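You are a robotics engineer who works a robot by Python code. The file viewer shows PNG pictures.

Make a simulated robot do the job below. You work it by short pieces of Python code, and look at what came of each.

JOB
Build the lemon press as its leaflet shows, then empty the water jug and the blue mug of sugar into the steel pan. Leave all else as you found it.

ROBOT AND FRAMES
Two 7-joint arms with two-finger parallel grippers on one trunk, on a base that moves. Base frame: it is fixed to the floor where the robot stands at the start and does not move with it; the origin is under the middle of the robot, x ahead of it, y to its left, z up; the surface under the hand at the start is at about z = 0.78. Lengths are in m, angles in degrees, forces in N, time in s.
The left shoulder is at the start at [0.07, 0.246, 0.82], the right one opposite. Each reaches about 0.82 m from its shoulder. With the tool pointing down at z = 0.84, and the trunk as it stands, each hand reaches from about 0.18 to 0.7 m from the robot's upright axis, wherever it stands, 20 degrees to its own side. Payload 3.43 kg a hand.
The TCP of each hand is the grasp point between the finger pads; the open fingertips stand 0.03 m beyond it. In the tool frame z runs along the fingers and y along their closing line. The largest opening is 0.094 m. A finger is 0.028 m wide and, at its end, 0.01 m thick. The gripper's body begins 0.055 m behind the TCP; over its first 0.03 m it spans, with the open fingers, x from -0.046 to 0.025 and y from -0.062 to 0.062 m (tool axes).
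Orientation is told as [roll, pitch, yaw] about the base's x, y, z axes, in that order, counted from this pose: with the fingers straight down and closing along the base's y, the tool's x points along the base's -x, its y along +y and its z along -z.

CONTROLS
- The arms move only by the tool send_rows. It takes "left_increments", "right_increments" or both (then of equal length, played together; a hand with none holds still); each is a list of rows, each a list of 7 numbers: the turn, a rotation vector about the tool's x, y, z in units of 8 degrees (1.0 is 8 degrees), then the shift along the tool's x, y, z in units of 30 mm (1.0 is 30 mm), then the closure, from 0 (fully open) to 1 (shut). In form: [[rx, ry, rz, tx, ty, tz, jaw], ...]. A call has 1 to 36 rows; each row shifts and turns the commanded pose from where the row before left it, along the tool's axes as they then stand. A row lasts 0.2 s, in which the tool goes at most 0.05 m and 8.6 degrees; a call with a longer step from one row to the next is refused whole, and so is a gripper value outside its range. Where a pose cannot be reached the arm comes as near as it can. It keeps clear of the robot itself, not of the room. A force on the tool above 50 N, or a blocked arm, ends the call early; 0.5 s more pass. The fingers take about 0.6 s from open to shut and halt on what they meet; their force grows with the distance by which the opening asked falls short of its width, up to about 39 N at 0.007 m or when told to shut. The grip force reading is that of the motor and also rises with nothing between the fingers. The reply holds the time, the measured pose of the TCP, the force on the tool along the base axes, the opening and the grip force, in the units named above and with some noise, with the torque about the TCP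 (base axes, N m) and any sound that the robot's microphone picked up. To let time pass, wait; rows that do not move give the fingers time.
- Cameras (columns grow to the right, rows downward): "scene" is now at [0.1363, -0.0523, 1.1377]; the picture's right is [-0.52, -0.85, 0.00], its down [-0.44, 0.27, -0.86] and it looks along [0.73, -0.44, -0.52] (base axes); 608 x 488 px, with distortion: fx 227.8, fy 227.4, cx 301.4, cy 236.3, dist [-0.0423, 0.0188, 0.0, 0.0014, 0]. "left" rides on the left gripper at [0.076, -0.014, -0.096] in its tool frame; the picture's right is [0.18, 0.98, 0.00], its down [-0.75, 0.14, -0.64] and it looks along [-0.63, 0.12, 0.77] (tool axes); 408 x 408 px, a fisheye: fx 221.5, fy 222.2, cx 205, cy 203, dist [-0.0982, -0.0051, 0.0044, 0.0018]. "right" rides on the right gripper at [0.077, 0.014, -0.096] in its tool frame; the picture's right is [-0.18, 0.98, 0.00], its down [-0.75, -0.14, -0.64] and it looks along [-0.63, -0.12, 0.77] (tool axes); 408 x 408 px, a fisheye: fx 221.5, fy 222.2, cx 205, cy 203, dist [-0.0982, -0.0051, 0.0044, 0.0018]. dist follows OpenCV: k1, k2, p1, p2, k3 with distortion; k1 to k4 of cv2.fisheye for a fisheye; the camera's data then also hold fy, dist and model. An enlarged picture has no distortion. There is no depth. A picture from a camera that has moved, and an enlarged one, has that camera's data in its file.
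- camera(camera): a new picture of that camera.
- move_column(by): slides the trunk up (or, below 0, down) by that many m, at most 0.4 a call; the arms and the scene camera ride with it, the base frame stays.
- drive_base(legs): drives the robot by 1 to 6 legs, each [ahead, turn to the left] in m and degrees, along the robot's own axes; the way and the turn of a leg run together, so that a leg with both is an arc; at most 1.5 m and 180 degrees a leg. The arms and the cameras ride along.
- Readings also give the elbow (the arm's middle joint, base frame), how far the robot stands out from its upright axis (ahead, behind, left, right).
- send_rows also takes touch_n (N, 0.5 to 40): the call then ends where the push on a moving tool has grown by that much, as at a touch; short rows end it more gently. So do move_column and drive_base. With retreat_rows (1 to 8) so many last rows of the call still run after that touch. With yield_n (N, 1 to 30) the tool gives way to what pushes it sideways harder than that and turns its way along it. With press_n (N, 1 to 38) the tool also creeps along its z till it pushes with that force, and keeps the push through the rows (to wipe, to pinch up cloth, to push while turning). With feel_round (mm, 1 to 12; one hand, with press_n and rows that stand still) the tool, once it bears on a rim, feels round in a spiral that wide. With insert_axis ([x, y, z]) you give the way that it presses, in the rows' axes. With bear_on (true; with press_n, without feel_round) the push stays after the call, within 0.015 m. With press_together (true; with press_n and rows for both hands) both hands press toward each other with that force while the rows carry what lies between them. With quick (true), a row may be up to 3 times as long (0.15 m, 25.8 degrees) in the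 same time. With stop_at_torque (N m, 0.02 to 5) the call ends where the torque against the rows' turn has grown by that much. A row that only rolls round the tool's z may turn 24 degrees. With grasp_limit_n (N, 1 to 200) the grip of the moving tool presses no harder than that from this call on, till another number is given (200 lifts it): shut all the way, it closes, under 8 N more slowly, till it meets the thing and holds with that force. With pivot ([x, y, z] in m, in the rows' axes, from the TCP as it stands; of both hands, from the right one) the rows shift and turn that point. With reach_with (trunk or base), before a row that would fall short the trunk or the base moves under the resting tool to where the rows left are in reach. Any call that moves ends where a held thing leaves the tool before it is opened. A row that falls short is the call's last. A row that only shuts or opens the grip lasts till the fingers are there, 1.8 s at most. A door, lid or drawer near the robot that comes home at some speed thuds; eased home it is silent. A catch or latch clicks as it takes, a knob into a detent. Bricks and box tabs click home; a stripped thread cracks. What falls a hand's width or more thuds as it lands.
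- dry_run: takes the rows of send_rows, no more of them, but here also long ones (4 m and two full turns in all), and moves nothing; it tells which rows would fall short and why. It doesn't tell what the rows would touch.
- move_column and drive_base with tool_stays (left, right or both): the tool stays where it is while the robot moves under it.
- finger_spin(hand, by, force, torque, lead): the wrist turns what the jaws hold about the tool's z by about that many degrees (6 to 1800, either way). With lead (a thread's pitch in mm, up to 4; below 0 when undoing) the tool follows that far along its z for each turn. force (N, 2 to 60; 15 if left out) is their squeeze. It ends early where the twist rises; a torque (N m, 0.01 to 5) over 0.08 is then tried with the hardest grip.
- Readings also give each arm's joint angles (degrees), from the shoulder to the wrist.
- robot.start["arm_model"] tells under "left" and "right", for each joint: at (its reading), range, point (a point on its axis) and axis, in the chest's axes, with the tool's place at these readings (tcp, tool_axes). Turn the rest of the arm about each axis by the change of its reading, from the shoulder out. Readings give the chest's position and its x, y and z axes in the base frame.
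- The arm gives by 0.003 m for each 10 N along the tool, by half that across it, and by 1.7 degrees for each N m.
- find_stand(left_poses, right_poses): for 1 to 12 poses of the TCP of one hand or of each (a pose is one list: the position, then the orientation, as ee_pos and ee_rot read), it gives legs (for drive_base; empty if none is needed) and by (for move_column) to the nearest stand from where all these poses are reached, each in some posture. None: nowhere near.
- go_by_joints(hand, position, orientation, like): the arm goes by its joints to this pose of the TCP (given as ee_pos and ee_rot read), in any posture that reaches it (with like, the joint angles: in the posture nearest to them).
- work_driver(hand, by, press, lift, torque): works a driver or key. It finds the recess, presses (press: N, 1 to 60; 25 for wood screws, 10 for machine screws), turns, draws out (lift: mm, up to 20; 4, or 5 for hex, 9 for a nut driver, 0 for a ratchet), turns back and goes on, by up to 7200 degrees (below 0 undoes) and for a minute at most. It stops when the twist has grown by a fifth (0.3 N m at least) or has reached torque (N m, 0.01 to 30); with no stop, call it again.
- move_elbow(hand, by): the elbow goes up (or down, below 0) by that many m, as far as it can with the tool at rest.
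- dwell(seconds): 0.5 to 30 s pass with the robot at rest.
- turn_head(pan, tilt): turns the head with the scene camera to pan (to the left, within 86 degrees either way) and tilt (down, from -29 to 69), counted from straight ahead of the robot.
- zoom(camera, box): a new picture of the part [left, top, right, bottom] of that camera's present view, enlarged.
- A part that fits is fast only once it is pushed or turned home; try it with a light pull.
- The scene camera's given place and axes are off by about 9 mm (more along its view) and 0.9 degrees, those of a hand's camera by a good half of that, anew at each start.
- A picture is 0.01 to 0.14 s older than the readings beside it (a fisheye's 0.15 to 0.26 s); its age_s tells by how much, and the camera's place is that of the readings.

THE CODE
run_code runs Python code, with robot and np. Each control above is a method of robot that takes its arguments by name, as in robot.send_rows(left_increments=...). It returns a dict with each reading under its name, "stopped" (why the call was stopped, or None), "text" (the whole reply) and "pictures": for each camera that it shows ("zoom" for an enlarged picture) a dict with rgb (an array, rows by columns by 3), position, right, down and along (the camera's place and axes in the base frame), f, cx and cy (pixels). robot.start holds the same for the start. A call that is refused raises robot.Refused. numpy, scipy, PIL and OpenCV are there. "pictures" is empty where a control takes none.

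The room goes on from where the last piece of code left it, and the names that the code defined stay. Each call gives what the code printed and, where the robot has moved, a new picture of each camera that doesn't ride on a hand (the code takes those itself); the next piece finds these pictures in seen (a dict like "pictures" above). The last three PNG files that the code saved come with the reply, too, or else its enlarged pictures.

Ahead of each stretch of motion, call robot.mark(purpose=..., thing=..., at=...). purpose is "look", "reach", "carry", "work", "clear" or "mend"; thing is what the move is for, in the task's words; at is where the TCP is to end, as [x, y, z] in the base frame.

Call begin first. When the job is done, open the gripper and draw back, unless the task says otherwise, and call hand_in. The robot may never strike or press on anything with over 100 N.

Request:
begin()

```text
The code runs in /workdir/runs/start0.
clock: 0.0
left_ee_pos: [0.5275, 0.3645, 0.9695]
left_ee_rot: [0.1, 0.0, 0.0]
left_force: [0.3, -0.4, 0.6]
left_wrist_torque: [0.02, 0.0, 0.03]
left_width: 0.0942
left_grip_force: 0.1
left_joint angles: [152.5, 28.1, 28.9, 54.6, 91.1, 135.9, 133.6]
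left_elbow: [0.2144, 0.3717, 1.0416]
right_ee_pos: [0.4017, -0.426, 1.0357]
right_ee_rot: [0.0, 0.0, 0.0]
right_force: [0.3, -0.5, 0.5]
right_wrist_torque: [0.06, -0.02, -0.03]
right_width: 0.0941
right_grip_force: 0.1
right_joint angles: [169.6, -2.8, -38.7, 66.5, 60.1, -136.0, 15.8]
right_elbow: [0.1444, -0.251, 1.1006]
trunk travel left (down, up): [-0.4, 0.44]
robot x, y, heading: [-0.0028, -0.0009, -0.1]
stands out: [0.588, 0.272, 0.444, 0.489]
chest position: [0.0008, 0.001, 0.8197]
chest axes: [[1.0, 0.0, -0.0001], [0.0, 1.0, 0.0], [0.0001, 0.0, 1.0]]
head pan, tilt: [-31.3, 31.2]
at 0 s; pictures: scene
```

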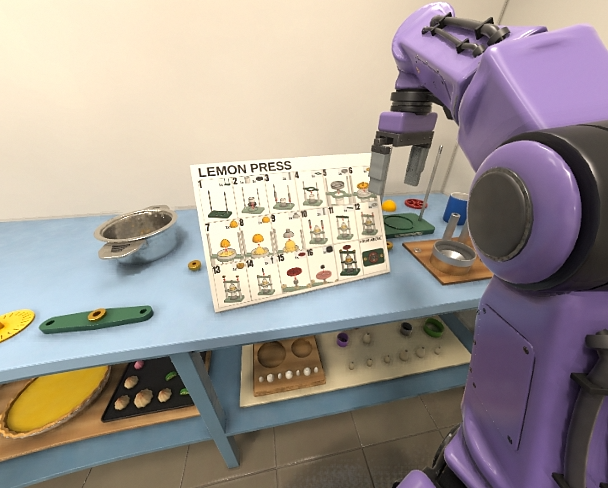

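```python
print(robot.start.keys())
for k,v in robot.start.items():
    if k not in('pictures','text'): print(k,v)
from PIL import Image
def save(p,name,scale=1):
    im=Image.fromarray(p['rgb'])
    if scale!=1: im=im.resize((int(im.width*scale),int(im.height*scale)),Image.LANCZOS)
    im.save(name)
r=robot.zoom(camera='scene',box=[185,145,400,318])
p=r['pictures']['zoom']; print({k:v for k,v in p.items() if k!='rgb'}, p['rgb'].shape)
save(p,'z0.png')
print(r['text'])
```

```text
dict_keys(['stopped', 'text', 'clock', 'left_ee_pos', 'left_ee_rot', 'left_force', 'left_wrist_torque', 'left_width', 'left_grip_force', 'left_joint angles', 'left_elbow', 'right_ee_pos', 'right_ee_rot', 'right_force', 'right_wrist_torque', 'right_width', 'right_grip_force', 'right_joint angles', 'right_elbow', 'trunk travel left (down, up)', 'robot x, y, heading', 'stands out', 'chest position', 'chest axes', 'head pan, tilt', 'pictures', 'arm_model'])
stopped None
clock 0.0
left_ee_pos [0.5275, 0.3645, 0.9695]
left_ee_rot [0.1, 0.0, 0.0]
left_force [0.3, -0.4, 0.6]
left_wrist_torque [0.02, 0.0, 0.03]
left_width 0.0942
left_grip_force 0.1
left_joint angles [152.5, 28.1, 28.9, 54.6, 91.1, 135.9, 133.6]
left_elbow [0.2144, 0.3717, 1.0416]
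right_ee_pos [0.4017, -0.426, 1.0357]
right_ee_rot [0.0, 0.0, 0.0]
right_force [0.3, -0.5, 0.5]
right_wrist_torque [0.06, -0.02, -0.03]
right_width 0.0941
right_grip_force 0.1
right_joint angles [169.6, -2.8, -38.7, 66.5, 60.1, -136.0, 15.8]
right_elbow [0.1444, -0.251, 1.1006]
trunk travel left (down, up) [-0.4, 0.44]
robot x, y, heading [-0.0028, -0.0009, -0.1]
stands out [0.588, 0.272, 0.444, 0.489]
chest position [0.0008, 0.001, 0.8197]
chest axes [[1.0, 0.0, -0.0001], [0.0, 1.0, 0.0], [0.0001, 0.0, 1.0]]
head pan, tilt [-31.3, 31.2]
arm_model {'left': {'at': [152.55, 28.05, 28.88, 54.63, 91.14, 135.87, 133.56], 'range': [[-66.0, 170.0], [-23.0, 147.0], [-147.0, 147.0], [2.0, 144.0], [-164.0, 164.0], [-164.0, 164.0], [-172.0, 172.0]], 'point': [[0.0699, 0.1771, 0.0001], [0.0699, 0.2463, 0.0001], [0.1052, 0.2871, 0.0681], [0.2138, 0.3698, 0.2209], [0.3107, 0.3804, 0.2741], [0.5278, 0.3633, 0.3398], [0.5278, 0.3632, 0.2848]], 'axis': [[0.0, -1.0, 0.0], [-0.8874, 0.0, 0.4609], [-0.4068, -0.4702, -0.7832], [0.2388, 0.7728, -0.588], [-0.9545, 0.0754, -0.2885], [-0.628, 0.5965, 0.4998], [-0.0005, 0.0002, 1.0]], 'slides': [False, False, False, False, False, False, False], 'tcp': [0.5279, 0.3632, 0.1498], 'tool_axes': [[-1.0, -0.0004, -0.0005], [-0.0004, 1.0, -0.0001], [0.0005, -0.0002, -1.0]]}, 'right': {'at': [169.6, -2.75, -38.66, 66.5, 60.07, -136.0, 15.77], 'range': [[-66.0, 170.0], [-23.0, 147.0], [-147.0, 147.0], [2.0, 144.0], [-164.0, 164.0], [-164.0, 164.0], [-172.0, 172.0]], 'point': [[0.0699, -0.1771, 0.0001], [0.0699, -0.2463, 0.0001], [0.0855, -0.2421, 0.0854], [0.145, -0.2509, 0.2812], [0.2244, -0.3014, 0.3403], [0.4021, -0.4272, 0.4061], [0.4021, -0.4272, 0.3511]], 'axis': [[0.0, -1.0, 0.0], [0.9836, 0.0, -0.1804], [0.1802, 0.048, 0.9825], [0.6076, 0.78, -0.1496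], [0.7812, -0.5531, 0.2896], [0.2356, -0.8334, -0.5], [0.0004, -0.0001, -1.0]], 'slides': [False, False, False, False, False, False, False], 'tcp': [0.4021, -0.4272, 0.2161], 'tool_axes': [[-1.0, -0.0001, -0.0004], [-0.0001, 1.0, -0.0001], [0.0004, -0.0001, -1.0]]}}
{'position': array([ 0.1363, -0.0523,  1.1377]), 'right': array([-5.192e-01, -8.546e-01,  1.000e-04]), 'down': array([-0.4431,  0.2691, -0.8551]), 'along': array([ 0.7308, -0.444 , -0.5184]), 'f': 629.1, 'cx': 329.9, 'cy': 256.6, 'age_s': 0.051} (486, 608, 3)
2.76 times; it has an f, cx and cy of its own
at 0 s; pictures: z0.png
```

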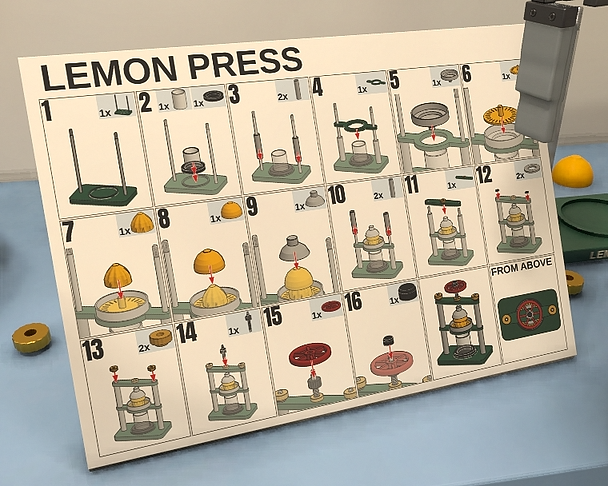

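```python
def zoom(cam,box,name=None,scale=1):
    r=robot.zoom(camera=cam,box=[float(b) for b in box]); p=r['pictures']['zoom']
    if name: save(p,name,scale)
    return p
a=zoom('scene',[192,168,282,240],'z1.png',2)
a=zoom('scene',[265,160,355,232],'z2.png',2)
a=zoom('scene',[310,155,400,227],'z3.png',2)
```

```text
at 0 s; pictures: z1.png, z2.png, z3.png
```

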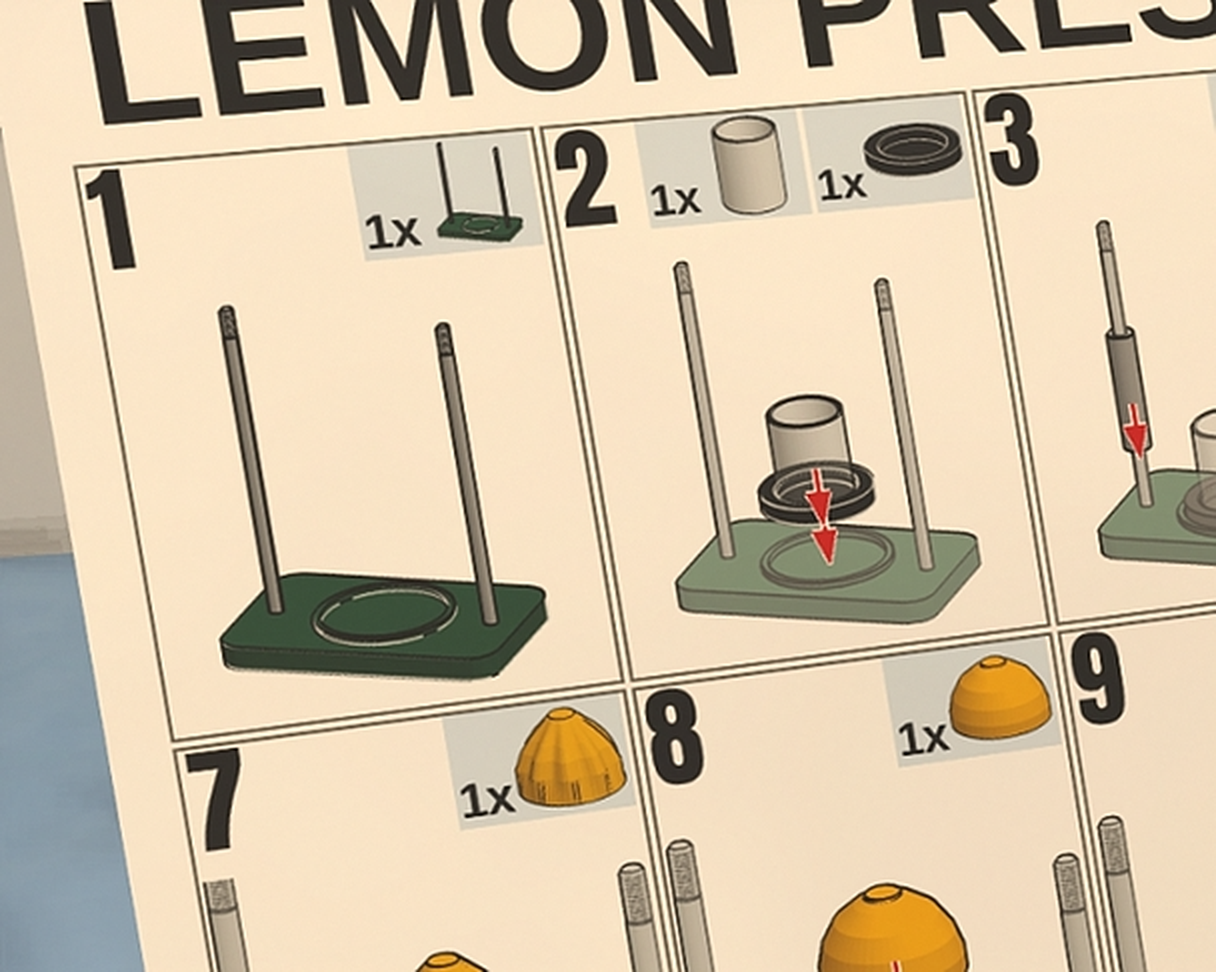

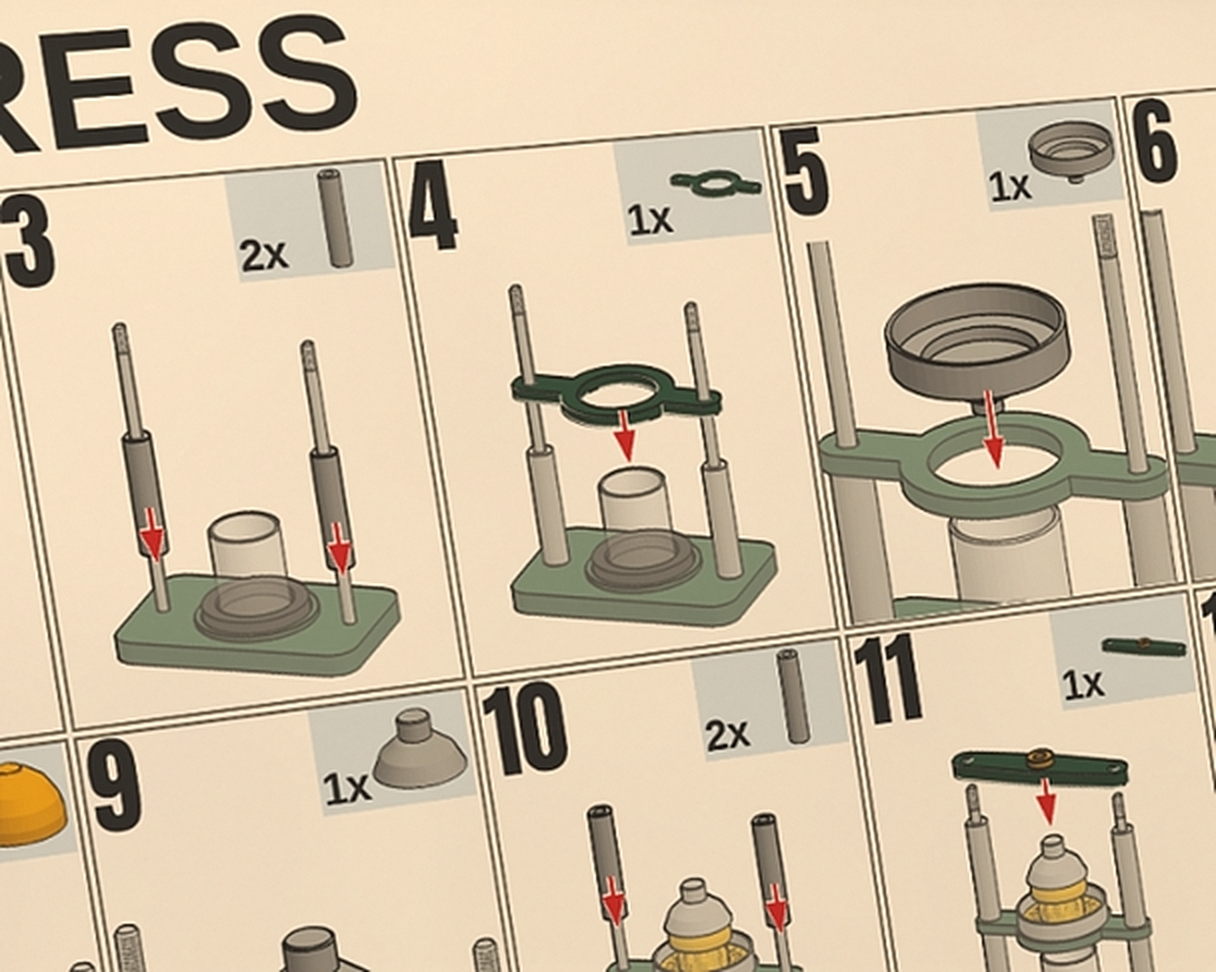

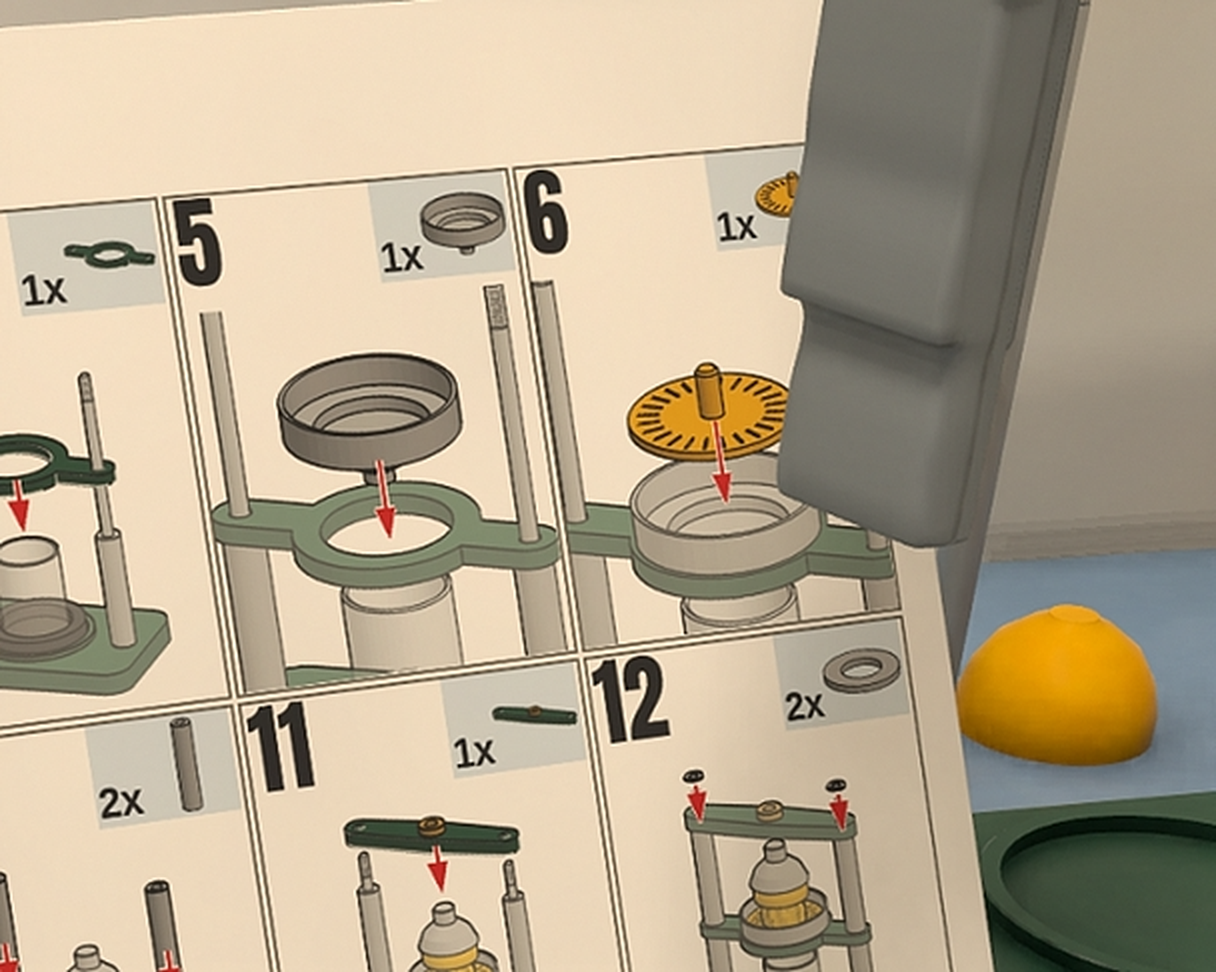

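```python
a=zoom('scene',[200,205,290,277],'z1.png',2)
a=zoom('scene',[265,200,355,272],'z2.png',2)
a=zoom('scene',[310,195,400,267],'z3.png',2)
```

```text
at 0 s; pictures: z1.png, z2.png, z3.png
```

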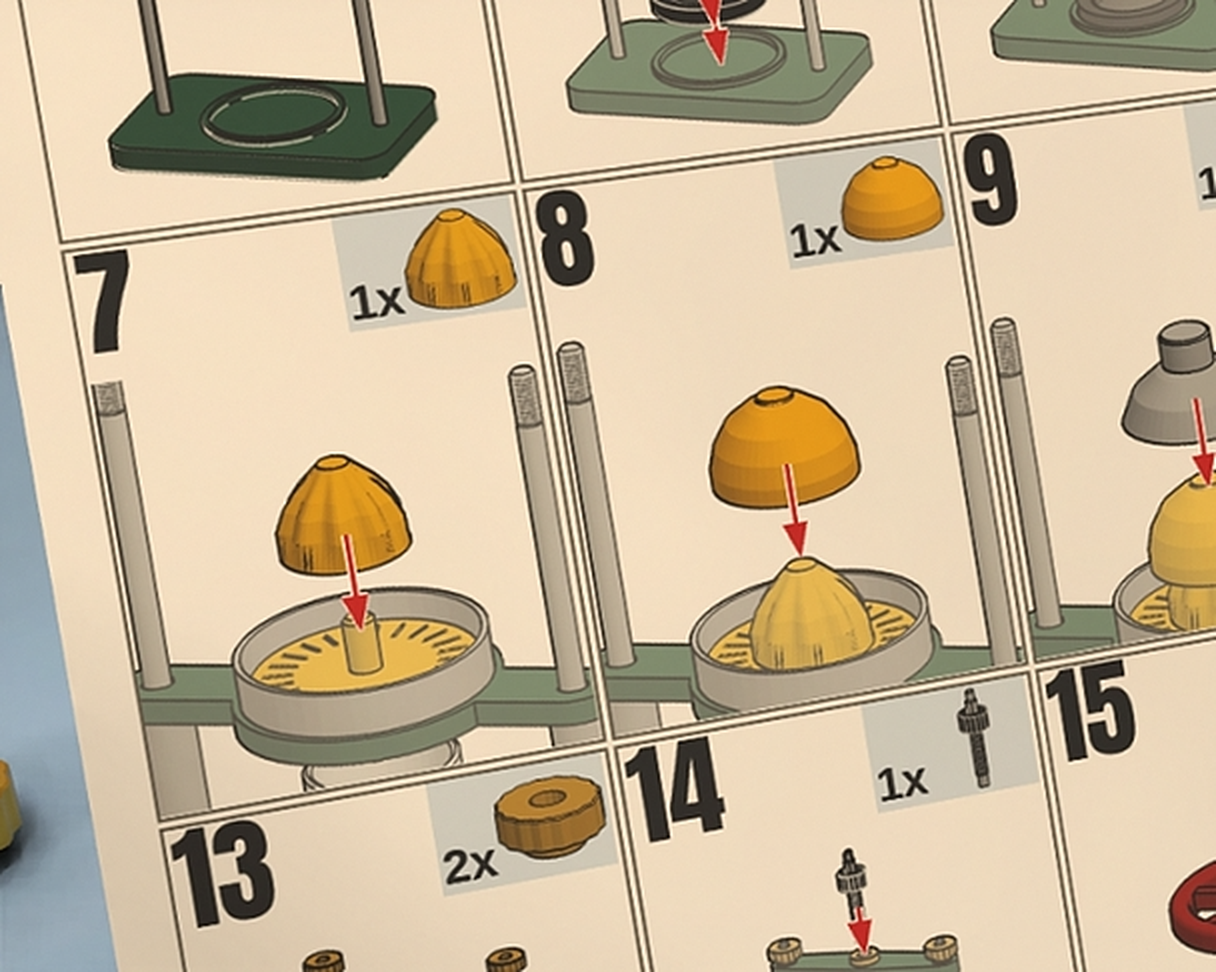

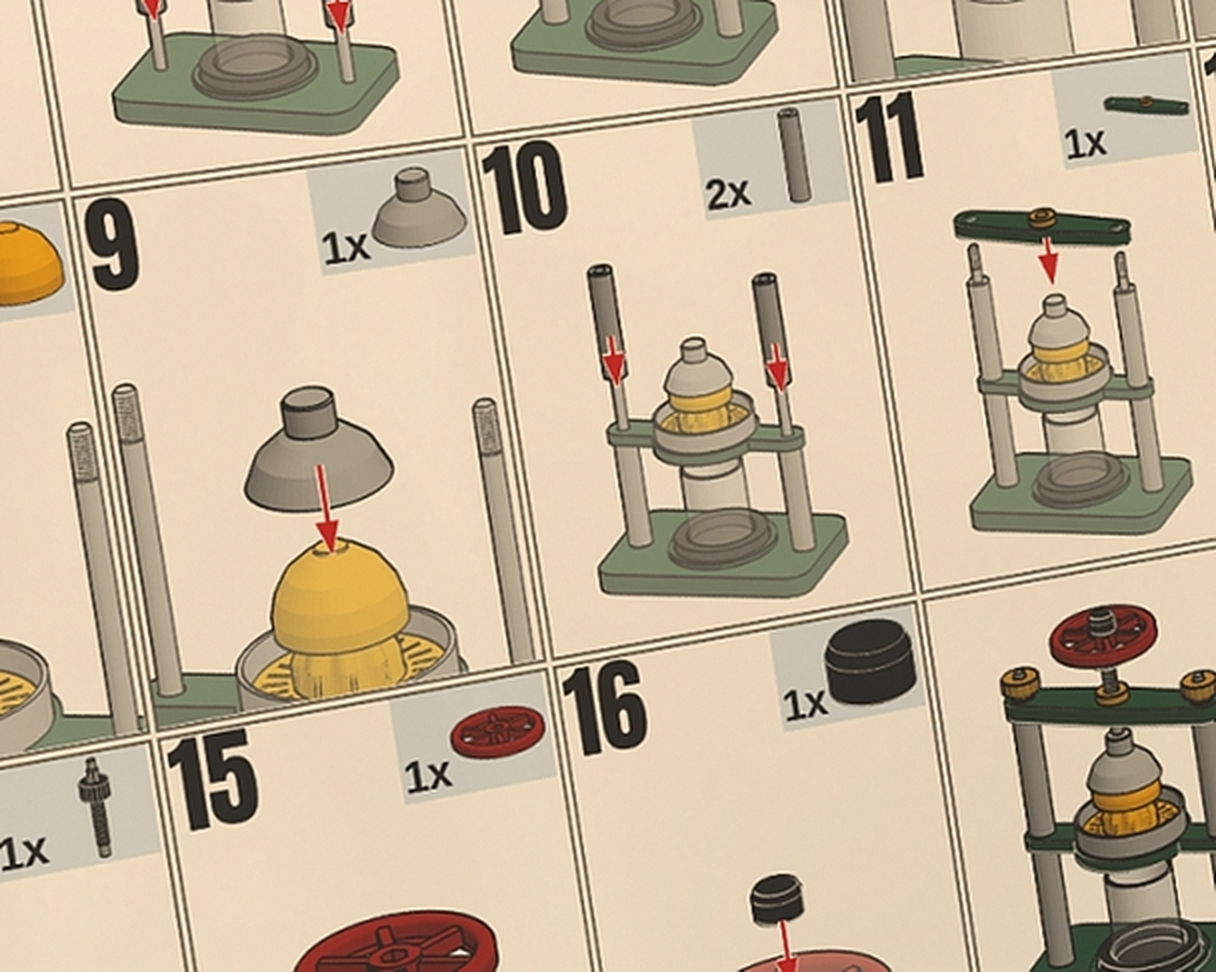

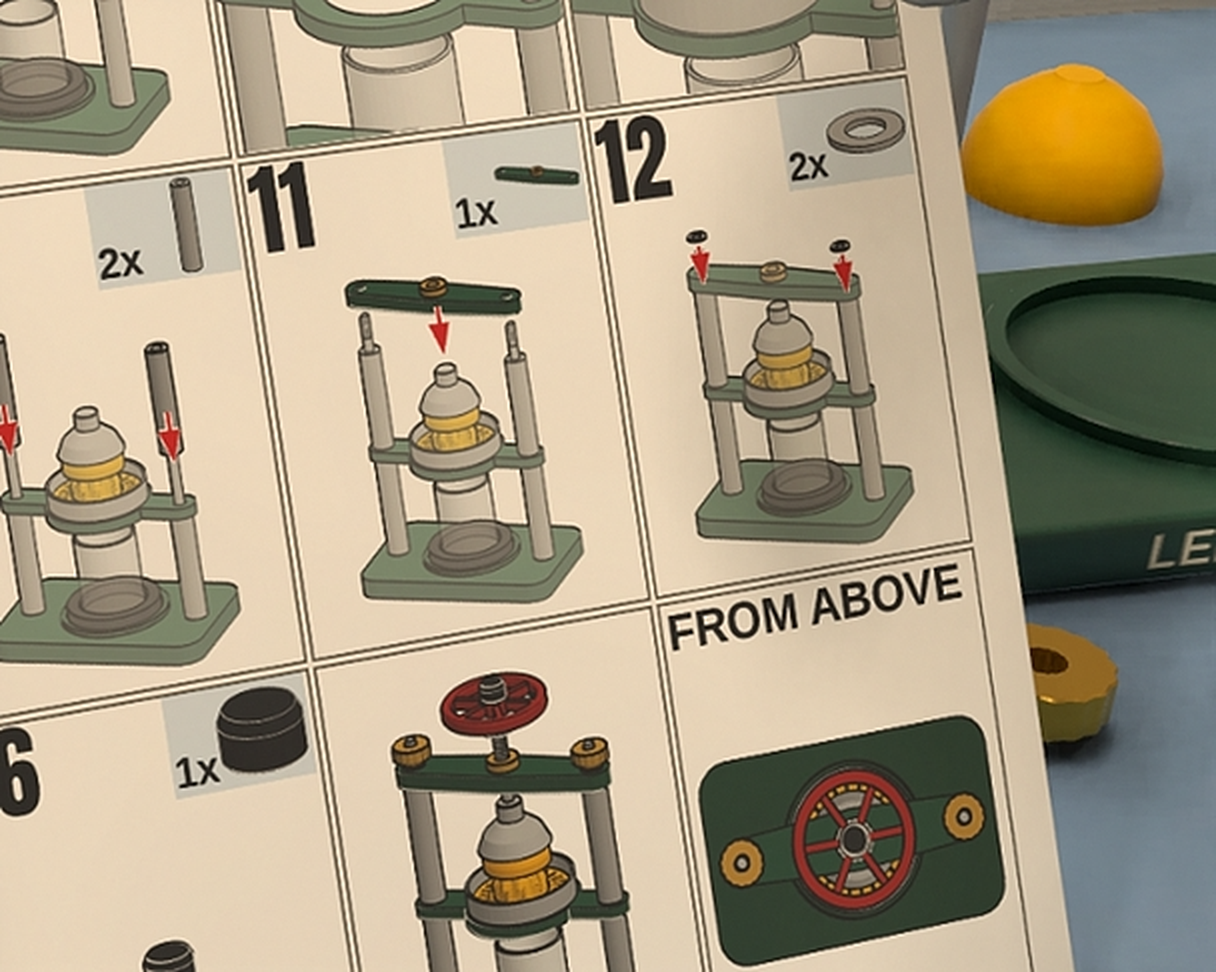

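```python
a=zoom('scene',[205,245,295,317],'z1.png',2)
a=zoom('scene',[265,235,355,307],'z2.png',2)
a=zoom('scene',[315,225,405,297],'z3.png',2)
```

```text
at 0 s; pictures: z1.png, z2.png, z3.png
```

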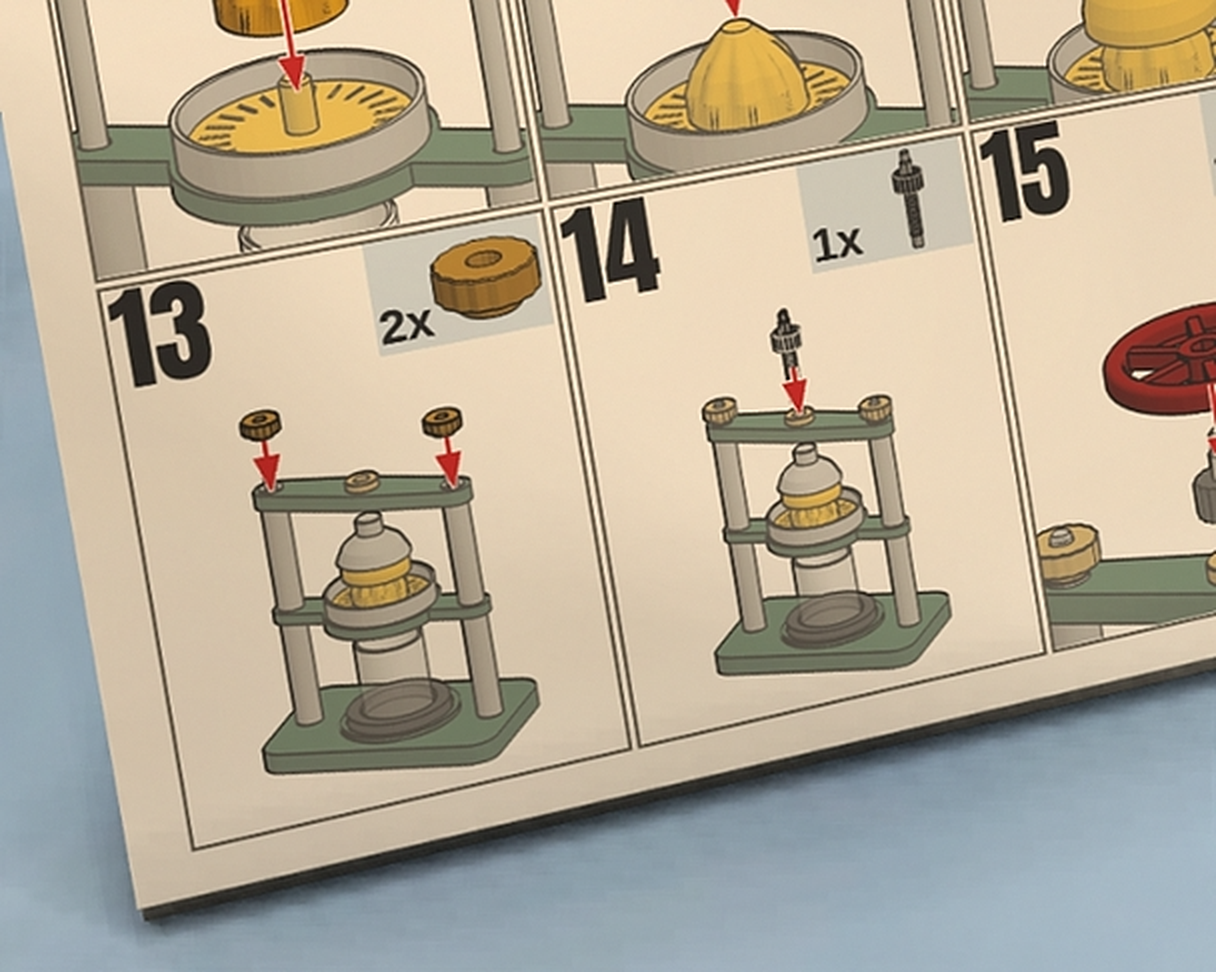

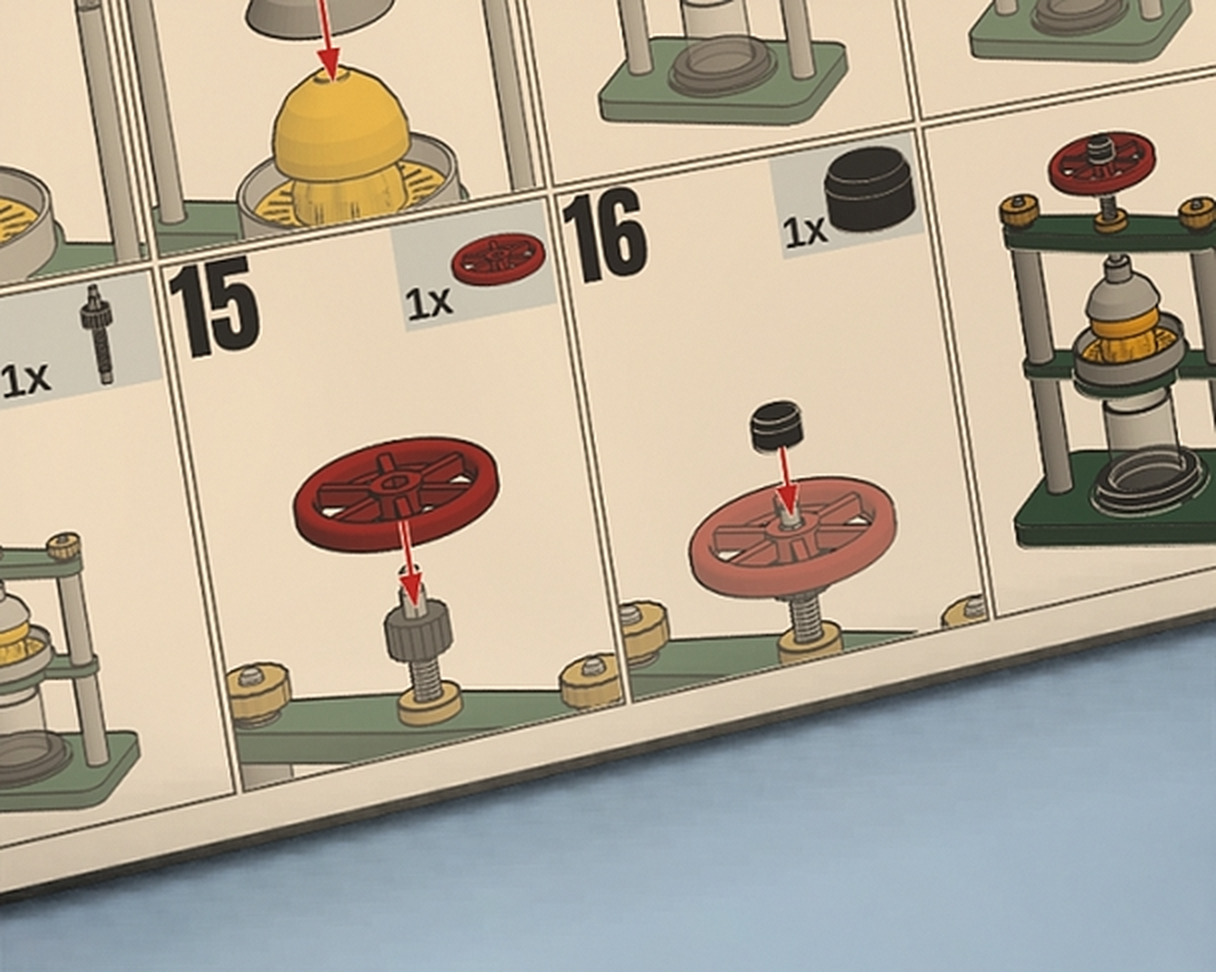

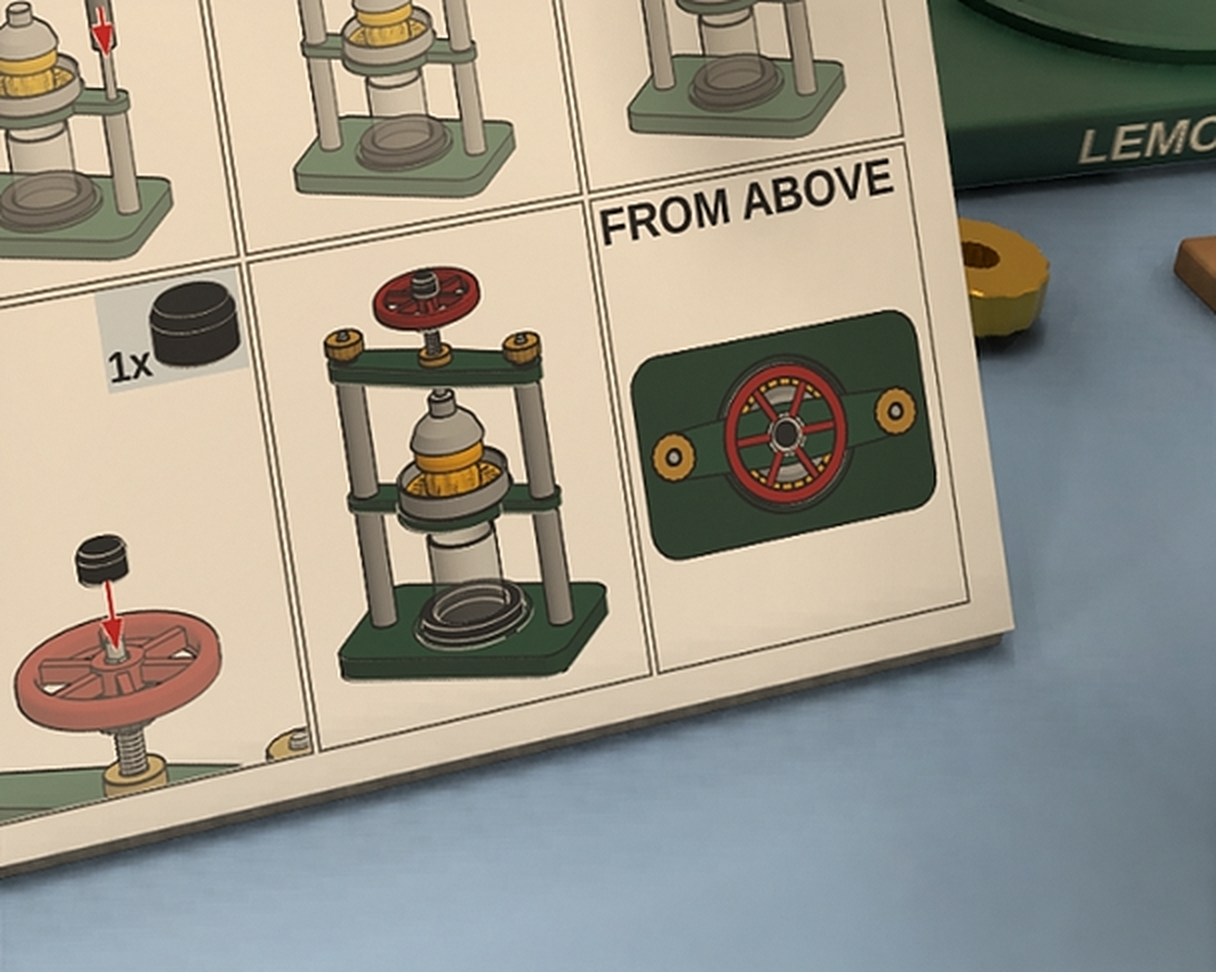

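```python
def cam(c,name=None,scale=1):
    r=robot.camera(camera=c); p=r['pictures'][c]
    if name: save(p,name,scale)
    return p
pl=cam('left','z1.png',2); pr=cam('right','z2.png',2)
a=zoom('scene',[370,130,510,300],'z3.png',2)
print({k:v for k,v in pl.items() if k!='rgb'})
print({k:v for k,v in robot.start['pictures']['scene'].items() if k!='rgb'})
```

```text
{'position': array([0.4518, 0.3494, 1.066 ]), 'right': array([-0.1854,  0.9826, -0.001 ]), 'down': array([0.7531, 0.1428, 0.6422]), 'along': array([ 0.6312,  0.1183, -0.7665]), 'f': 221.5, 'cx': 205.0, 'cy': 203.0, 'fy': 222.2, 'dist': array([-0.0982, -0.0051,  0.0044,  0.0018]), 'model': 'fisheye', 'age_s': 0.195}
{'position': array([ 0.1363, -0.0523,  1.1377]), 'right': array([-5.192e-01, -8.546e-01,  1.000e-04]), 'down': array([-0.4431,  0.2691, -0.8551]), 'along': array([ 0.7308, -0.444 , -0.5184]), 'f': 227.8, 'cx': 301.4, 'cy': 236.3, 'fy': 227.4, 'dist': array([-0.0423,  0.0188,  0.    ,  0.0014,  0.    ]), 'model': 'radial', 'age_s': 0.051}
at 0 s; pictures: z1.png, z2.png, z3.png
```

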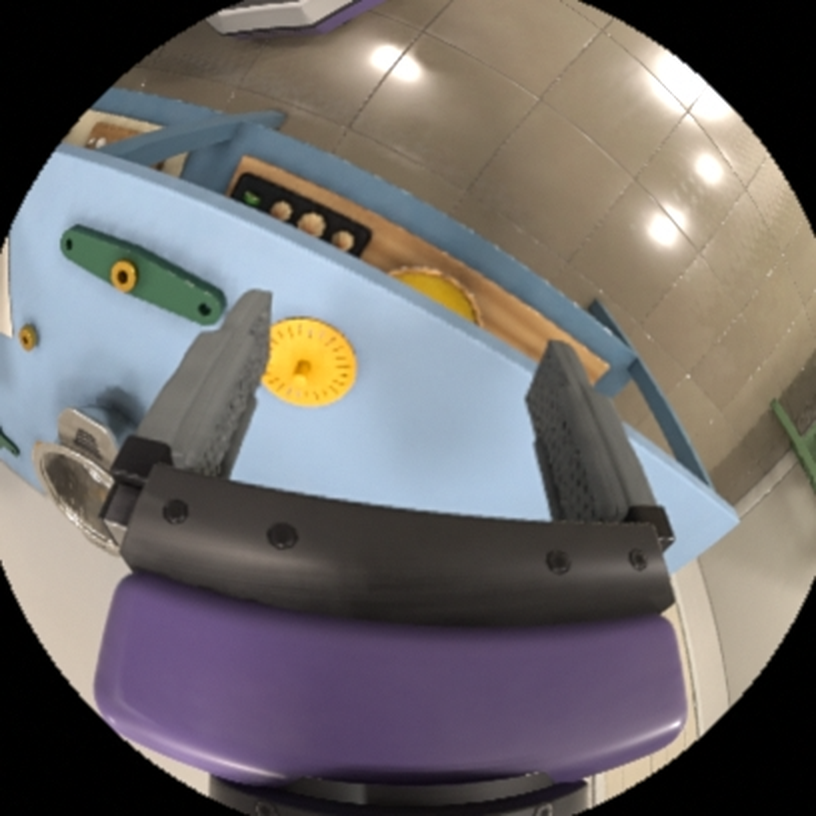

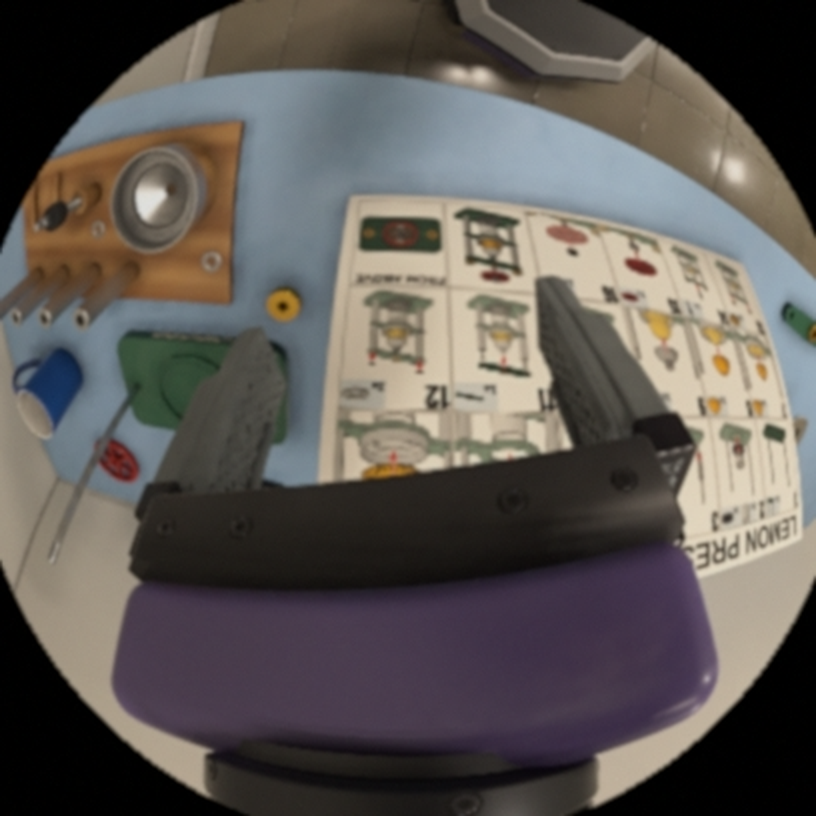

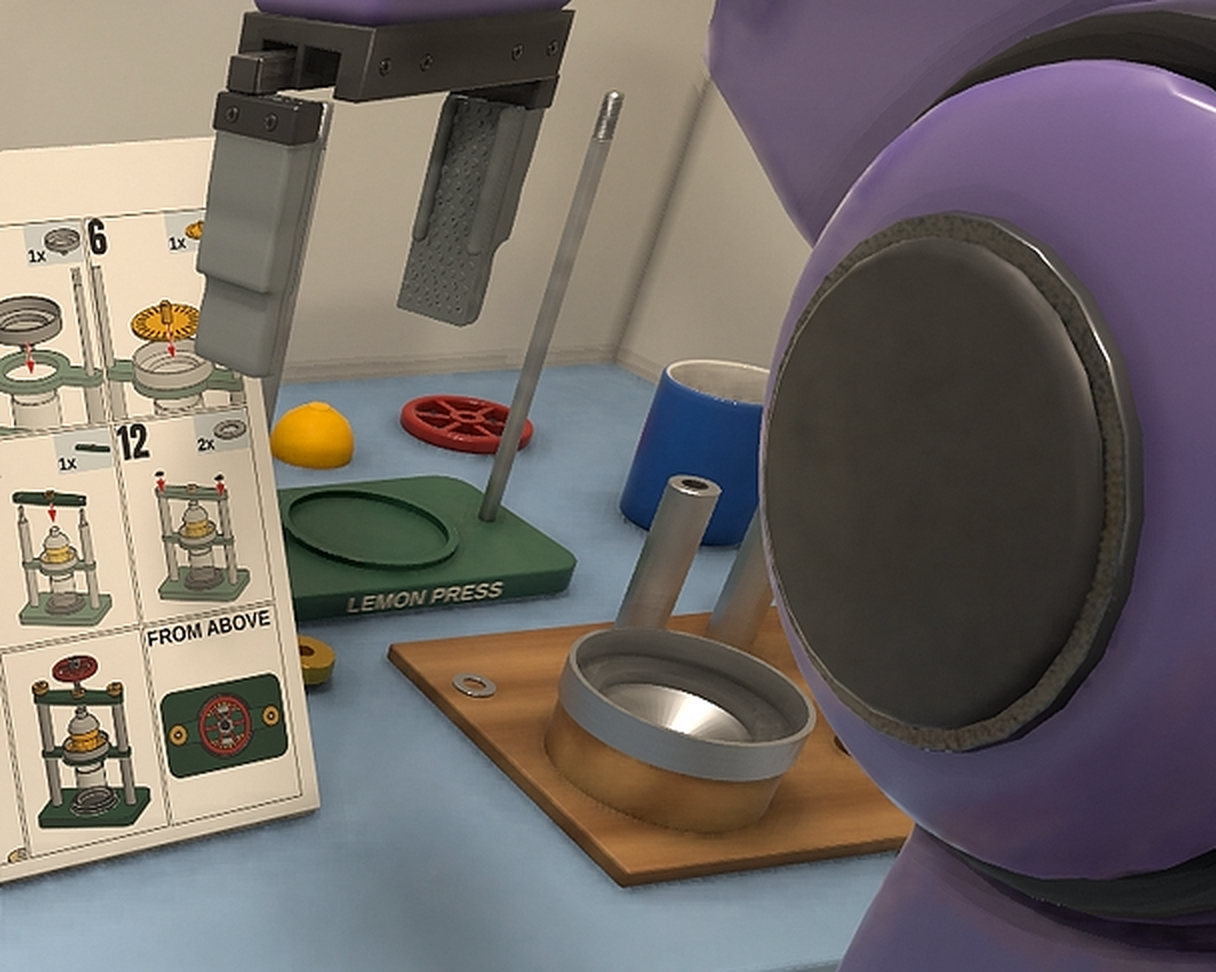

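```python
import cv2, time
from scipy.spatial.transform import Rotation as Rot
def ray(p,u,v):
    f=p['f']; fy=p.get('fy',f)
    m=p.get('model')
    if m is None:
        x=(u-p['cx'])/f; y=(v-p['cy'])/fy
    else:
        K=np.array([[f,0,p['cx']],[0,fy,p['cy']],[0,0,1.]])
        pt=np.array([[[u,v]]],float)
        if m=='fisheye':
            xd=(u-p['cx'])/f; yd=(v-p['cy'])/fy; rd=np.hypot(xd,yd); k=p['dist']; th=rd
            for _ in range(30):
                t2=th*th; g=th*(1+k[0]*t2+k[1]*t2**2+k[2]*t2**3+k[3]*t2**4)-rd
                dg=1+3*k[0]*t2+5*k[1]*t2**2+7*k[2]*t2**3+9*k[3]*t2**4
                th-=g/dg
            s=np.sin(th)/max(rd,1e-9)
            d=p['right']*xd*s+p['down']*yd*s+p['along']*np.cos(th)
            return d/np.linalg.norm(d)
        x,y=cv2.undistortPoints(pt,K,np.array(p['dist']))[0,0]
    d=p['right']*x+p['down']*y+p['along']
    return d/np.linalg.norm(d)
def proj(p,X):
    d=np.array(X,float)-p['position']
    x,y,z=d@p['right'],d@p['down'],d@p['along']
    f=p['f']; fy=p.get('fy',f); m=p.get('model')
    if m is None: return np.array([p['cx']+f*x/z,p['cy']+fy*y/z])
    k=p['dist']
    if m=='fisheye':
        r=np.hypot(x,y); th=np.arctan2(r,z); t2=th*th
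        td=th*(1+k[0]*t2+k[1]*t2**2+k[2]*t2**3+k[3]*t2**4)
        return np.array([p['cx']+f*td*x/max(r,1e-12),p['cy']+fy*td*y/max(r,1e-12)])
    x/=z;y/=z;r2=x*x+y*y; s=1+k[0]*r2+k[1]*r2*r2+k[4]*r2**3
    xd=x*s+2*k[2]*x*y+k[3]*(r2+2*x*x); yd=y*s+k[2]*(r2+2*y*y)+2*k[3]*x*y
    return np.array([p['cx']+f*xd,p['cy']+fy*yd])
def hit(p,u,v,z):
    d=ray(p,u,v); t=(z-p['position'][2])/d[2]; return p['position']+t*d
def tri(obs):
    A=np.zeros((3,3));b=np.zeros(3)
    for p,u,v in obs:
        d=ray(p,u,v); M=np.eye(3)-np.outer(d,d); A+=M; b+=M@p['position']
    X=np.linalg.solve(A,b)
    res=[np.linalg.norm(np.cross(X-p['position'],ray(p,u,v))) for p,u,v in obs]
    return X,np.round(res,4)
np.set_printoptions(precision=4,suppress=True,linewidth=150)
S0=robot.start['pictures']['scene']
for n,uv in dict(edgeL=(0,371),edgeM=(200,343),edgeR=(470,308),backL=(0,223),backM=(190,205),pan=(140,255),bar=(97,320),leafL=(216,311),leafR=(390,271),base=(405,228)).items():
    print(n,hit(S0,*uv,0.78))
robot.mark(purpose='look',thing='the parts on the table',at=[0.40,-0.426,1.33])
r=robot.move_column(by=0.3); print(r['text'])
```

```text
edgeL [0.5396 0.2463 0.78  ]
edgeM [ 0.4278 -0.0247  0.78  ]
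edgeR [ 0.2256 -0.5038  0.78  ]
backL [1.2519 0.4786 0.78  ]
backM [ 1.0762 -0.1047  0.78  ]
pan [0.7843 0.0668 0.78  ]
bar [0.5793 0.1374 0.78  ]
leafL [ 0.4843 -0.0659  0.78  ]
leafR [ 0.3895 -0.458   0.78  ]
base [ 0.5106 -0.673   0.78  ]
clock: 4.2
left_ee_pos: [0.5281, 0.364, 1.2684]
left_ee_rot: [0.1, 0.0, 0.0]
left_force: [-0.1, 0.5, 0.9]
left_wrist_torque: [-0.03, 0.02, -0.02]
left_width: 0.0942
left_grip_force: 0.0
left_joint angles: [152.6, 28.0, 28.5, 54.7, 91.6, 135.6, 133.6]
left_elbow: [0.2124, 0.3694, 1.3427]
right_ee_pos: [0.4028, -0.428, 1.3351]
right_ee_rot: [0.0, 0.0, 0.0]
right_force: [-0.7, 0.7, -0.6]
right_wrist_torque: [-0.02, 0.0, 0.02]
right_width: 0.0941
right_grip_force: 0.1
right_joint angles: [169.5, -2.8, -38.7, 66.6, 60.0, -135.8, 15.6]
right_elbow: [0.1466, -0.2542, 1.4028]
trunk travel left (down, up): [-0.7, 0.14]
robot x, y, heading: [-0.0028, -0.0009, -0.1]
stands out: [0.589, 0.272, 0.443, 0.49]
chest position: [0.0006, 0.0007, 1.1189]
chest axes: [[1.0, 0.0, -0.0002], [0.0, 1.0, 0.0002], [0.0002, -0.0002, 1.0]]
head pan, tilt: [-31.3, 31.2]
at 4 s; pictures: scene
```

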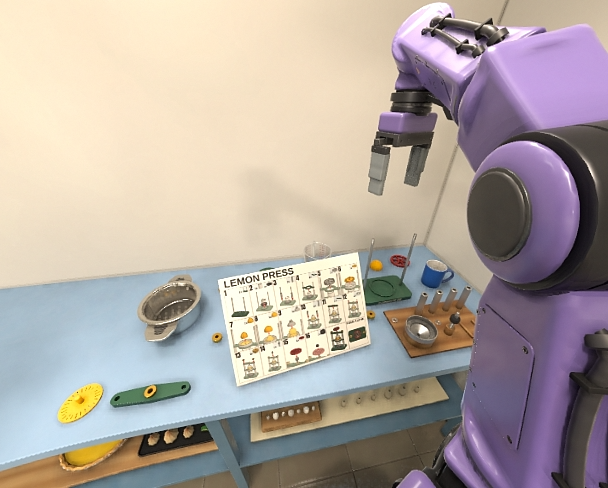

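```python
S1=seen['scene']
A1=zoom('scene',[350,222,490,362],'z1.png',2)
A2=zoom('scene',[230,220,370,330],'z2.png',2)
A3=zoom('scene',[45,262,245,432],'z3.png',2)
```

```text
at 4 s; pictures: z1.png, z2.png, z3.png
```

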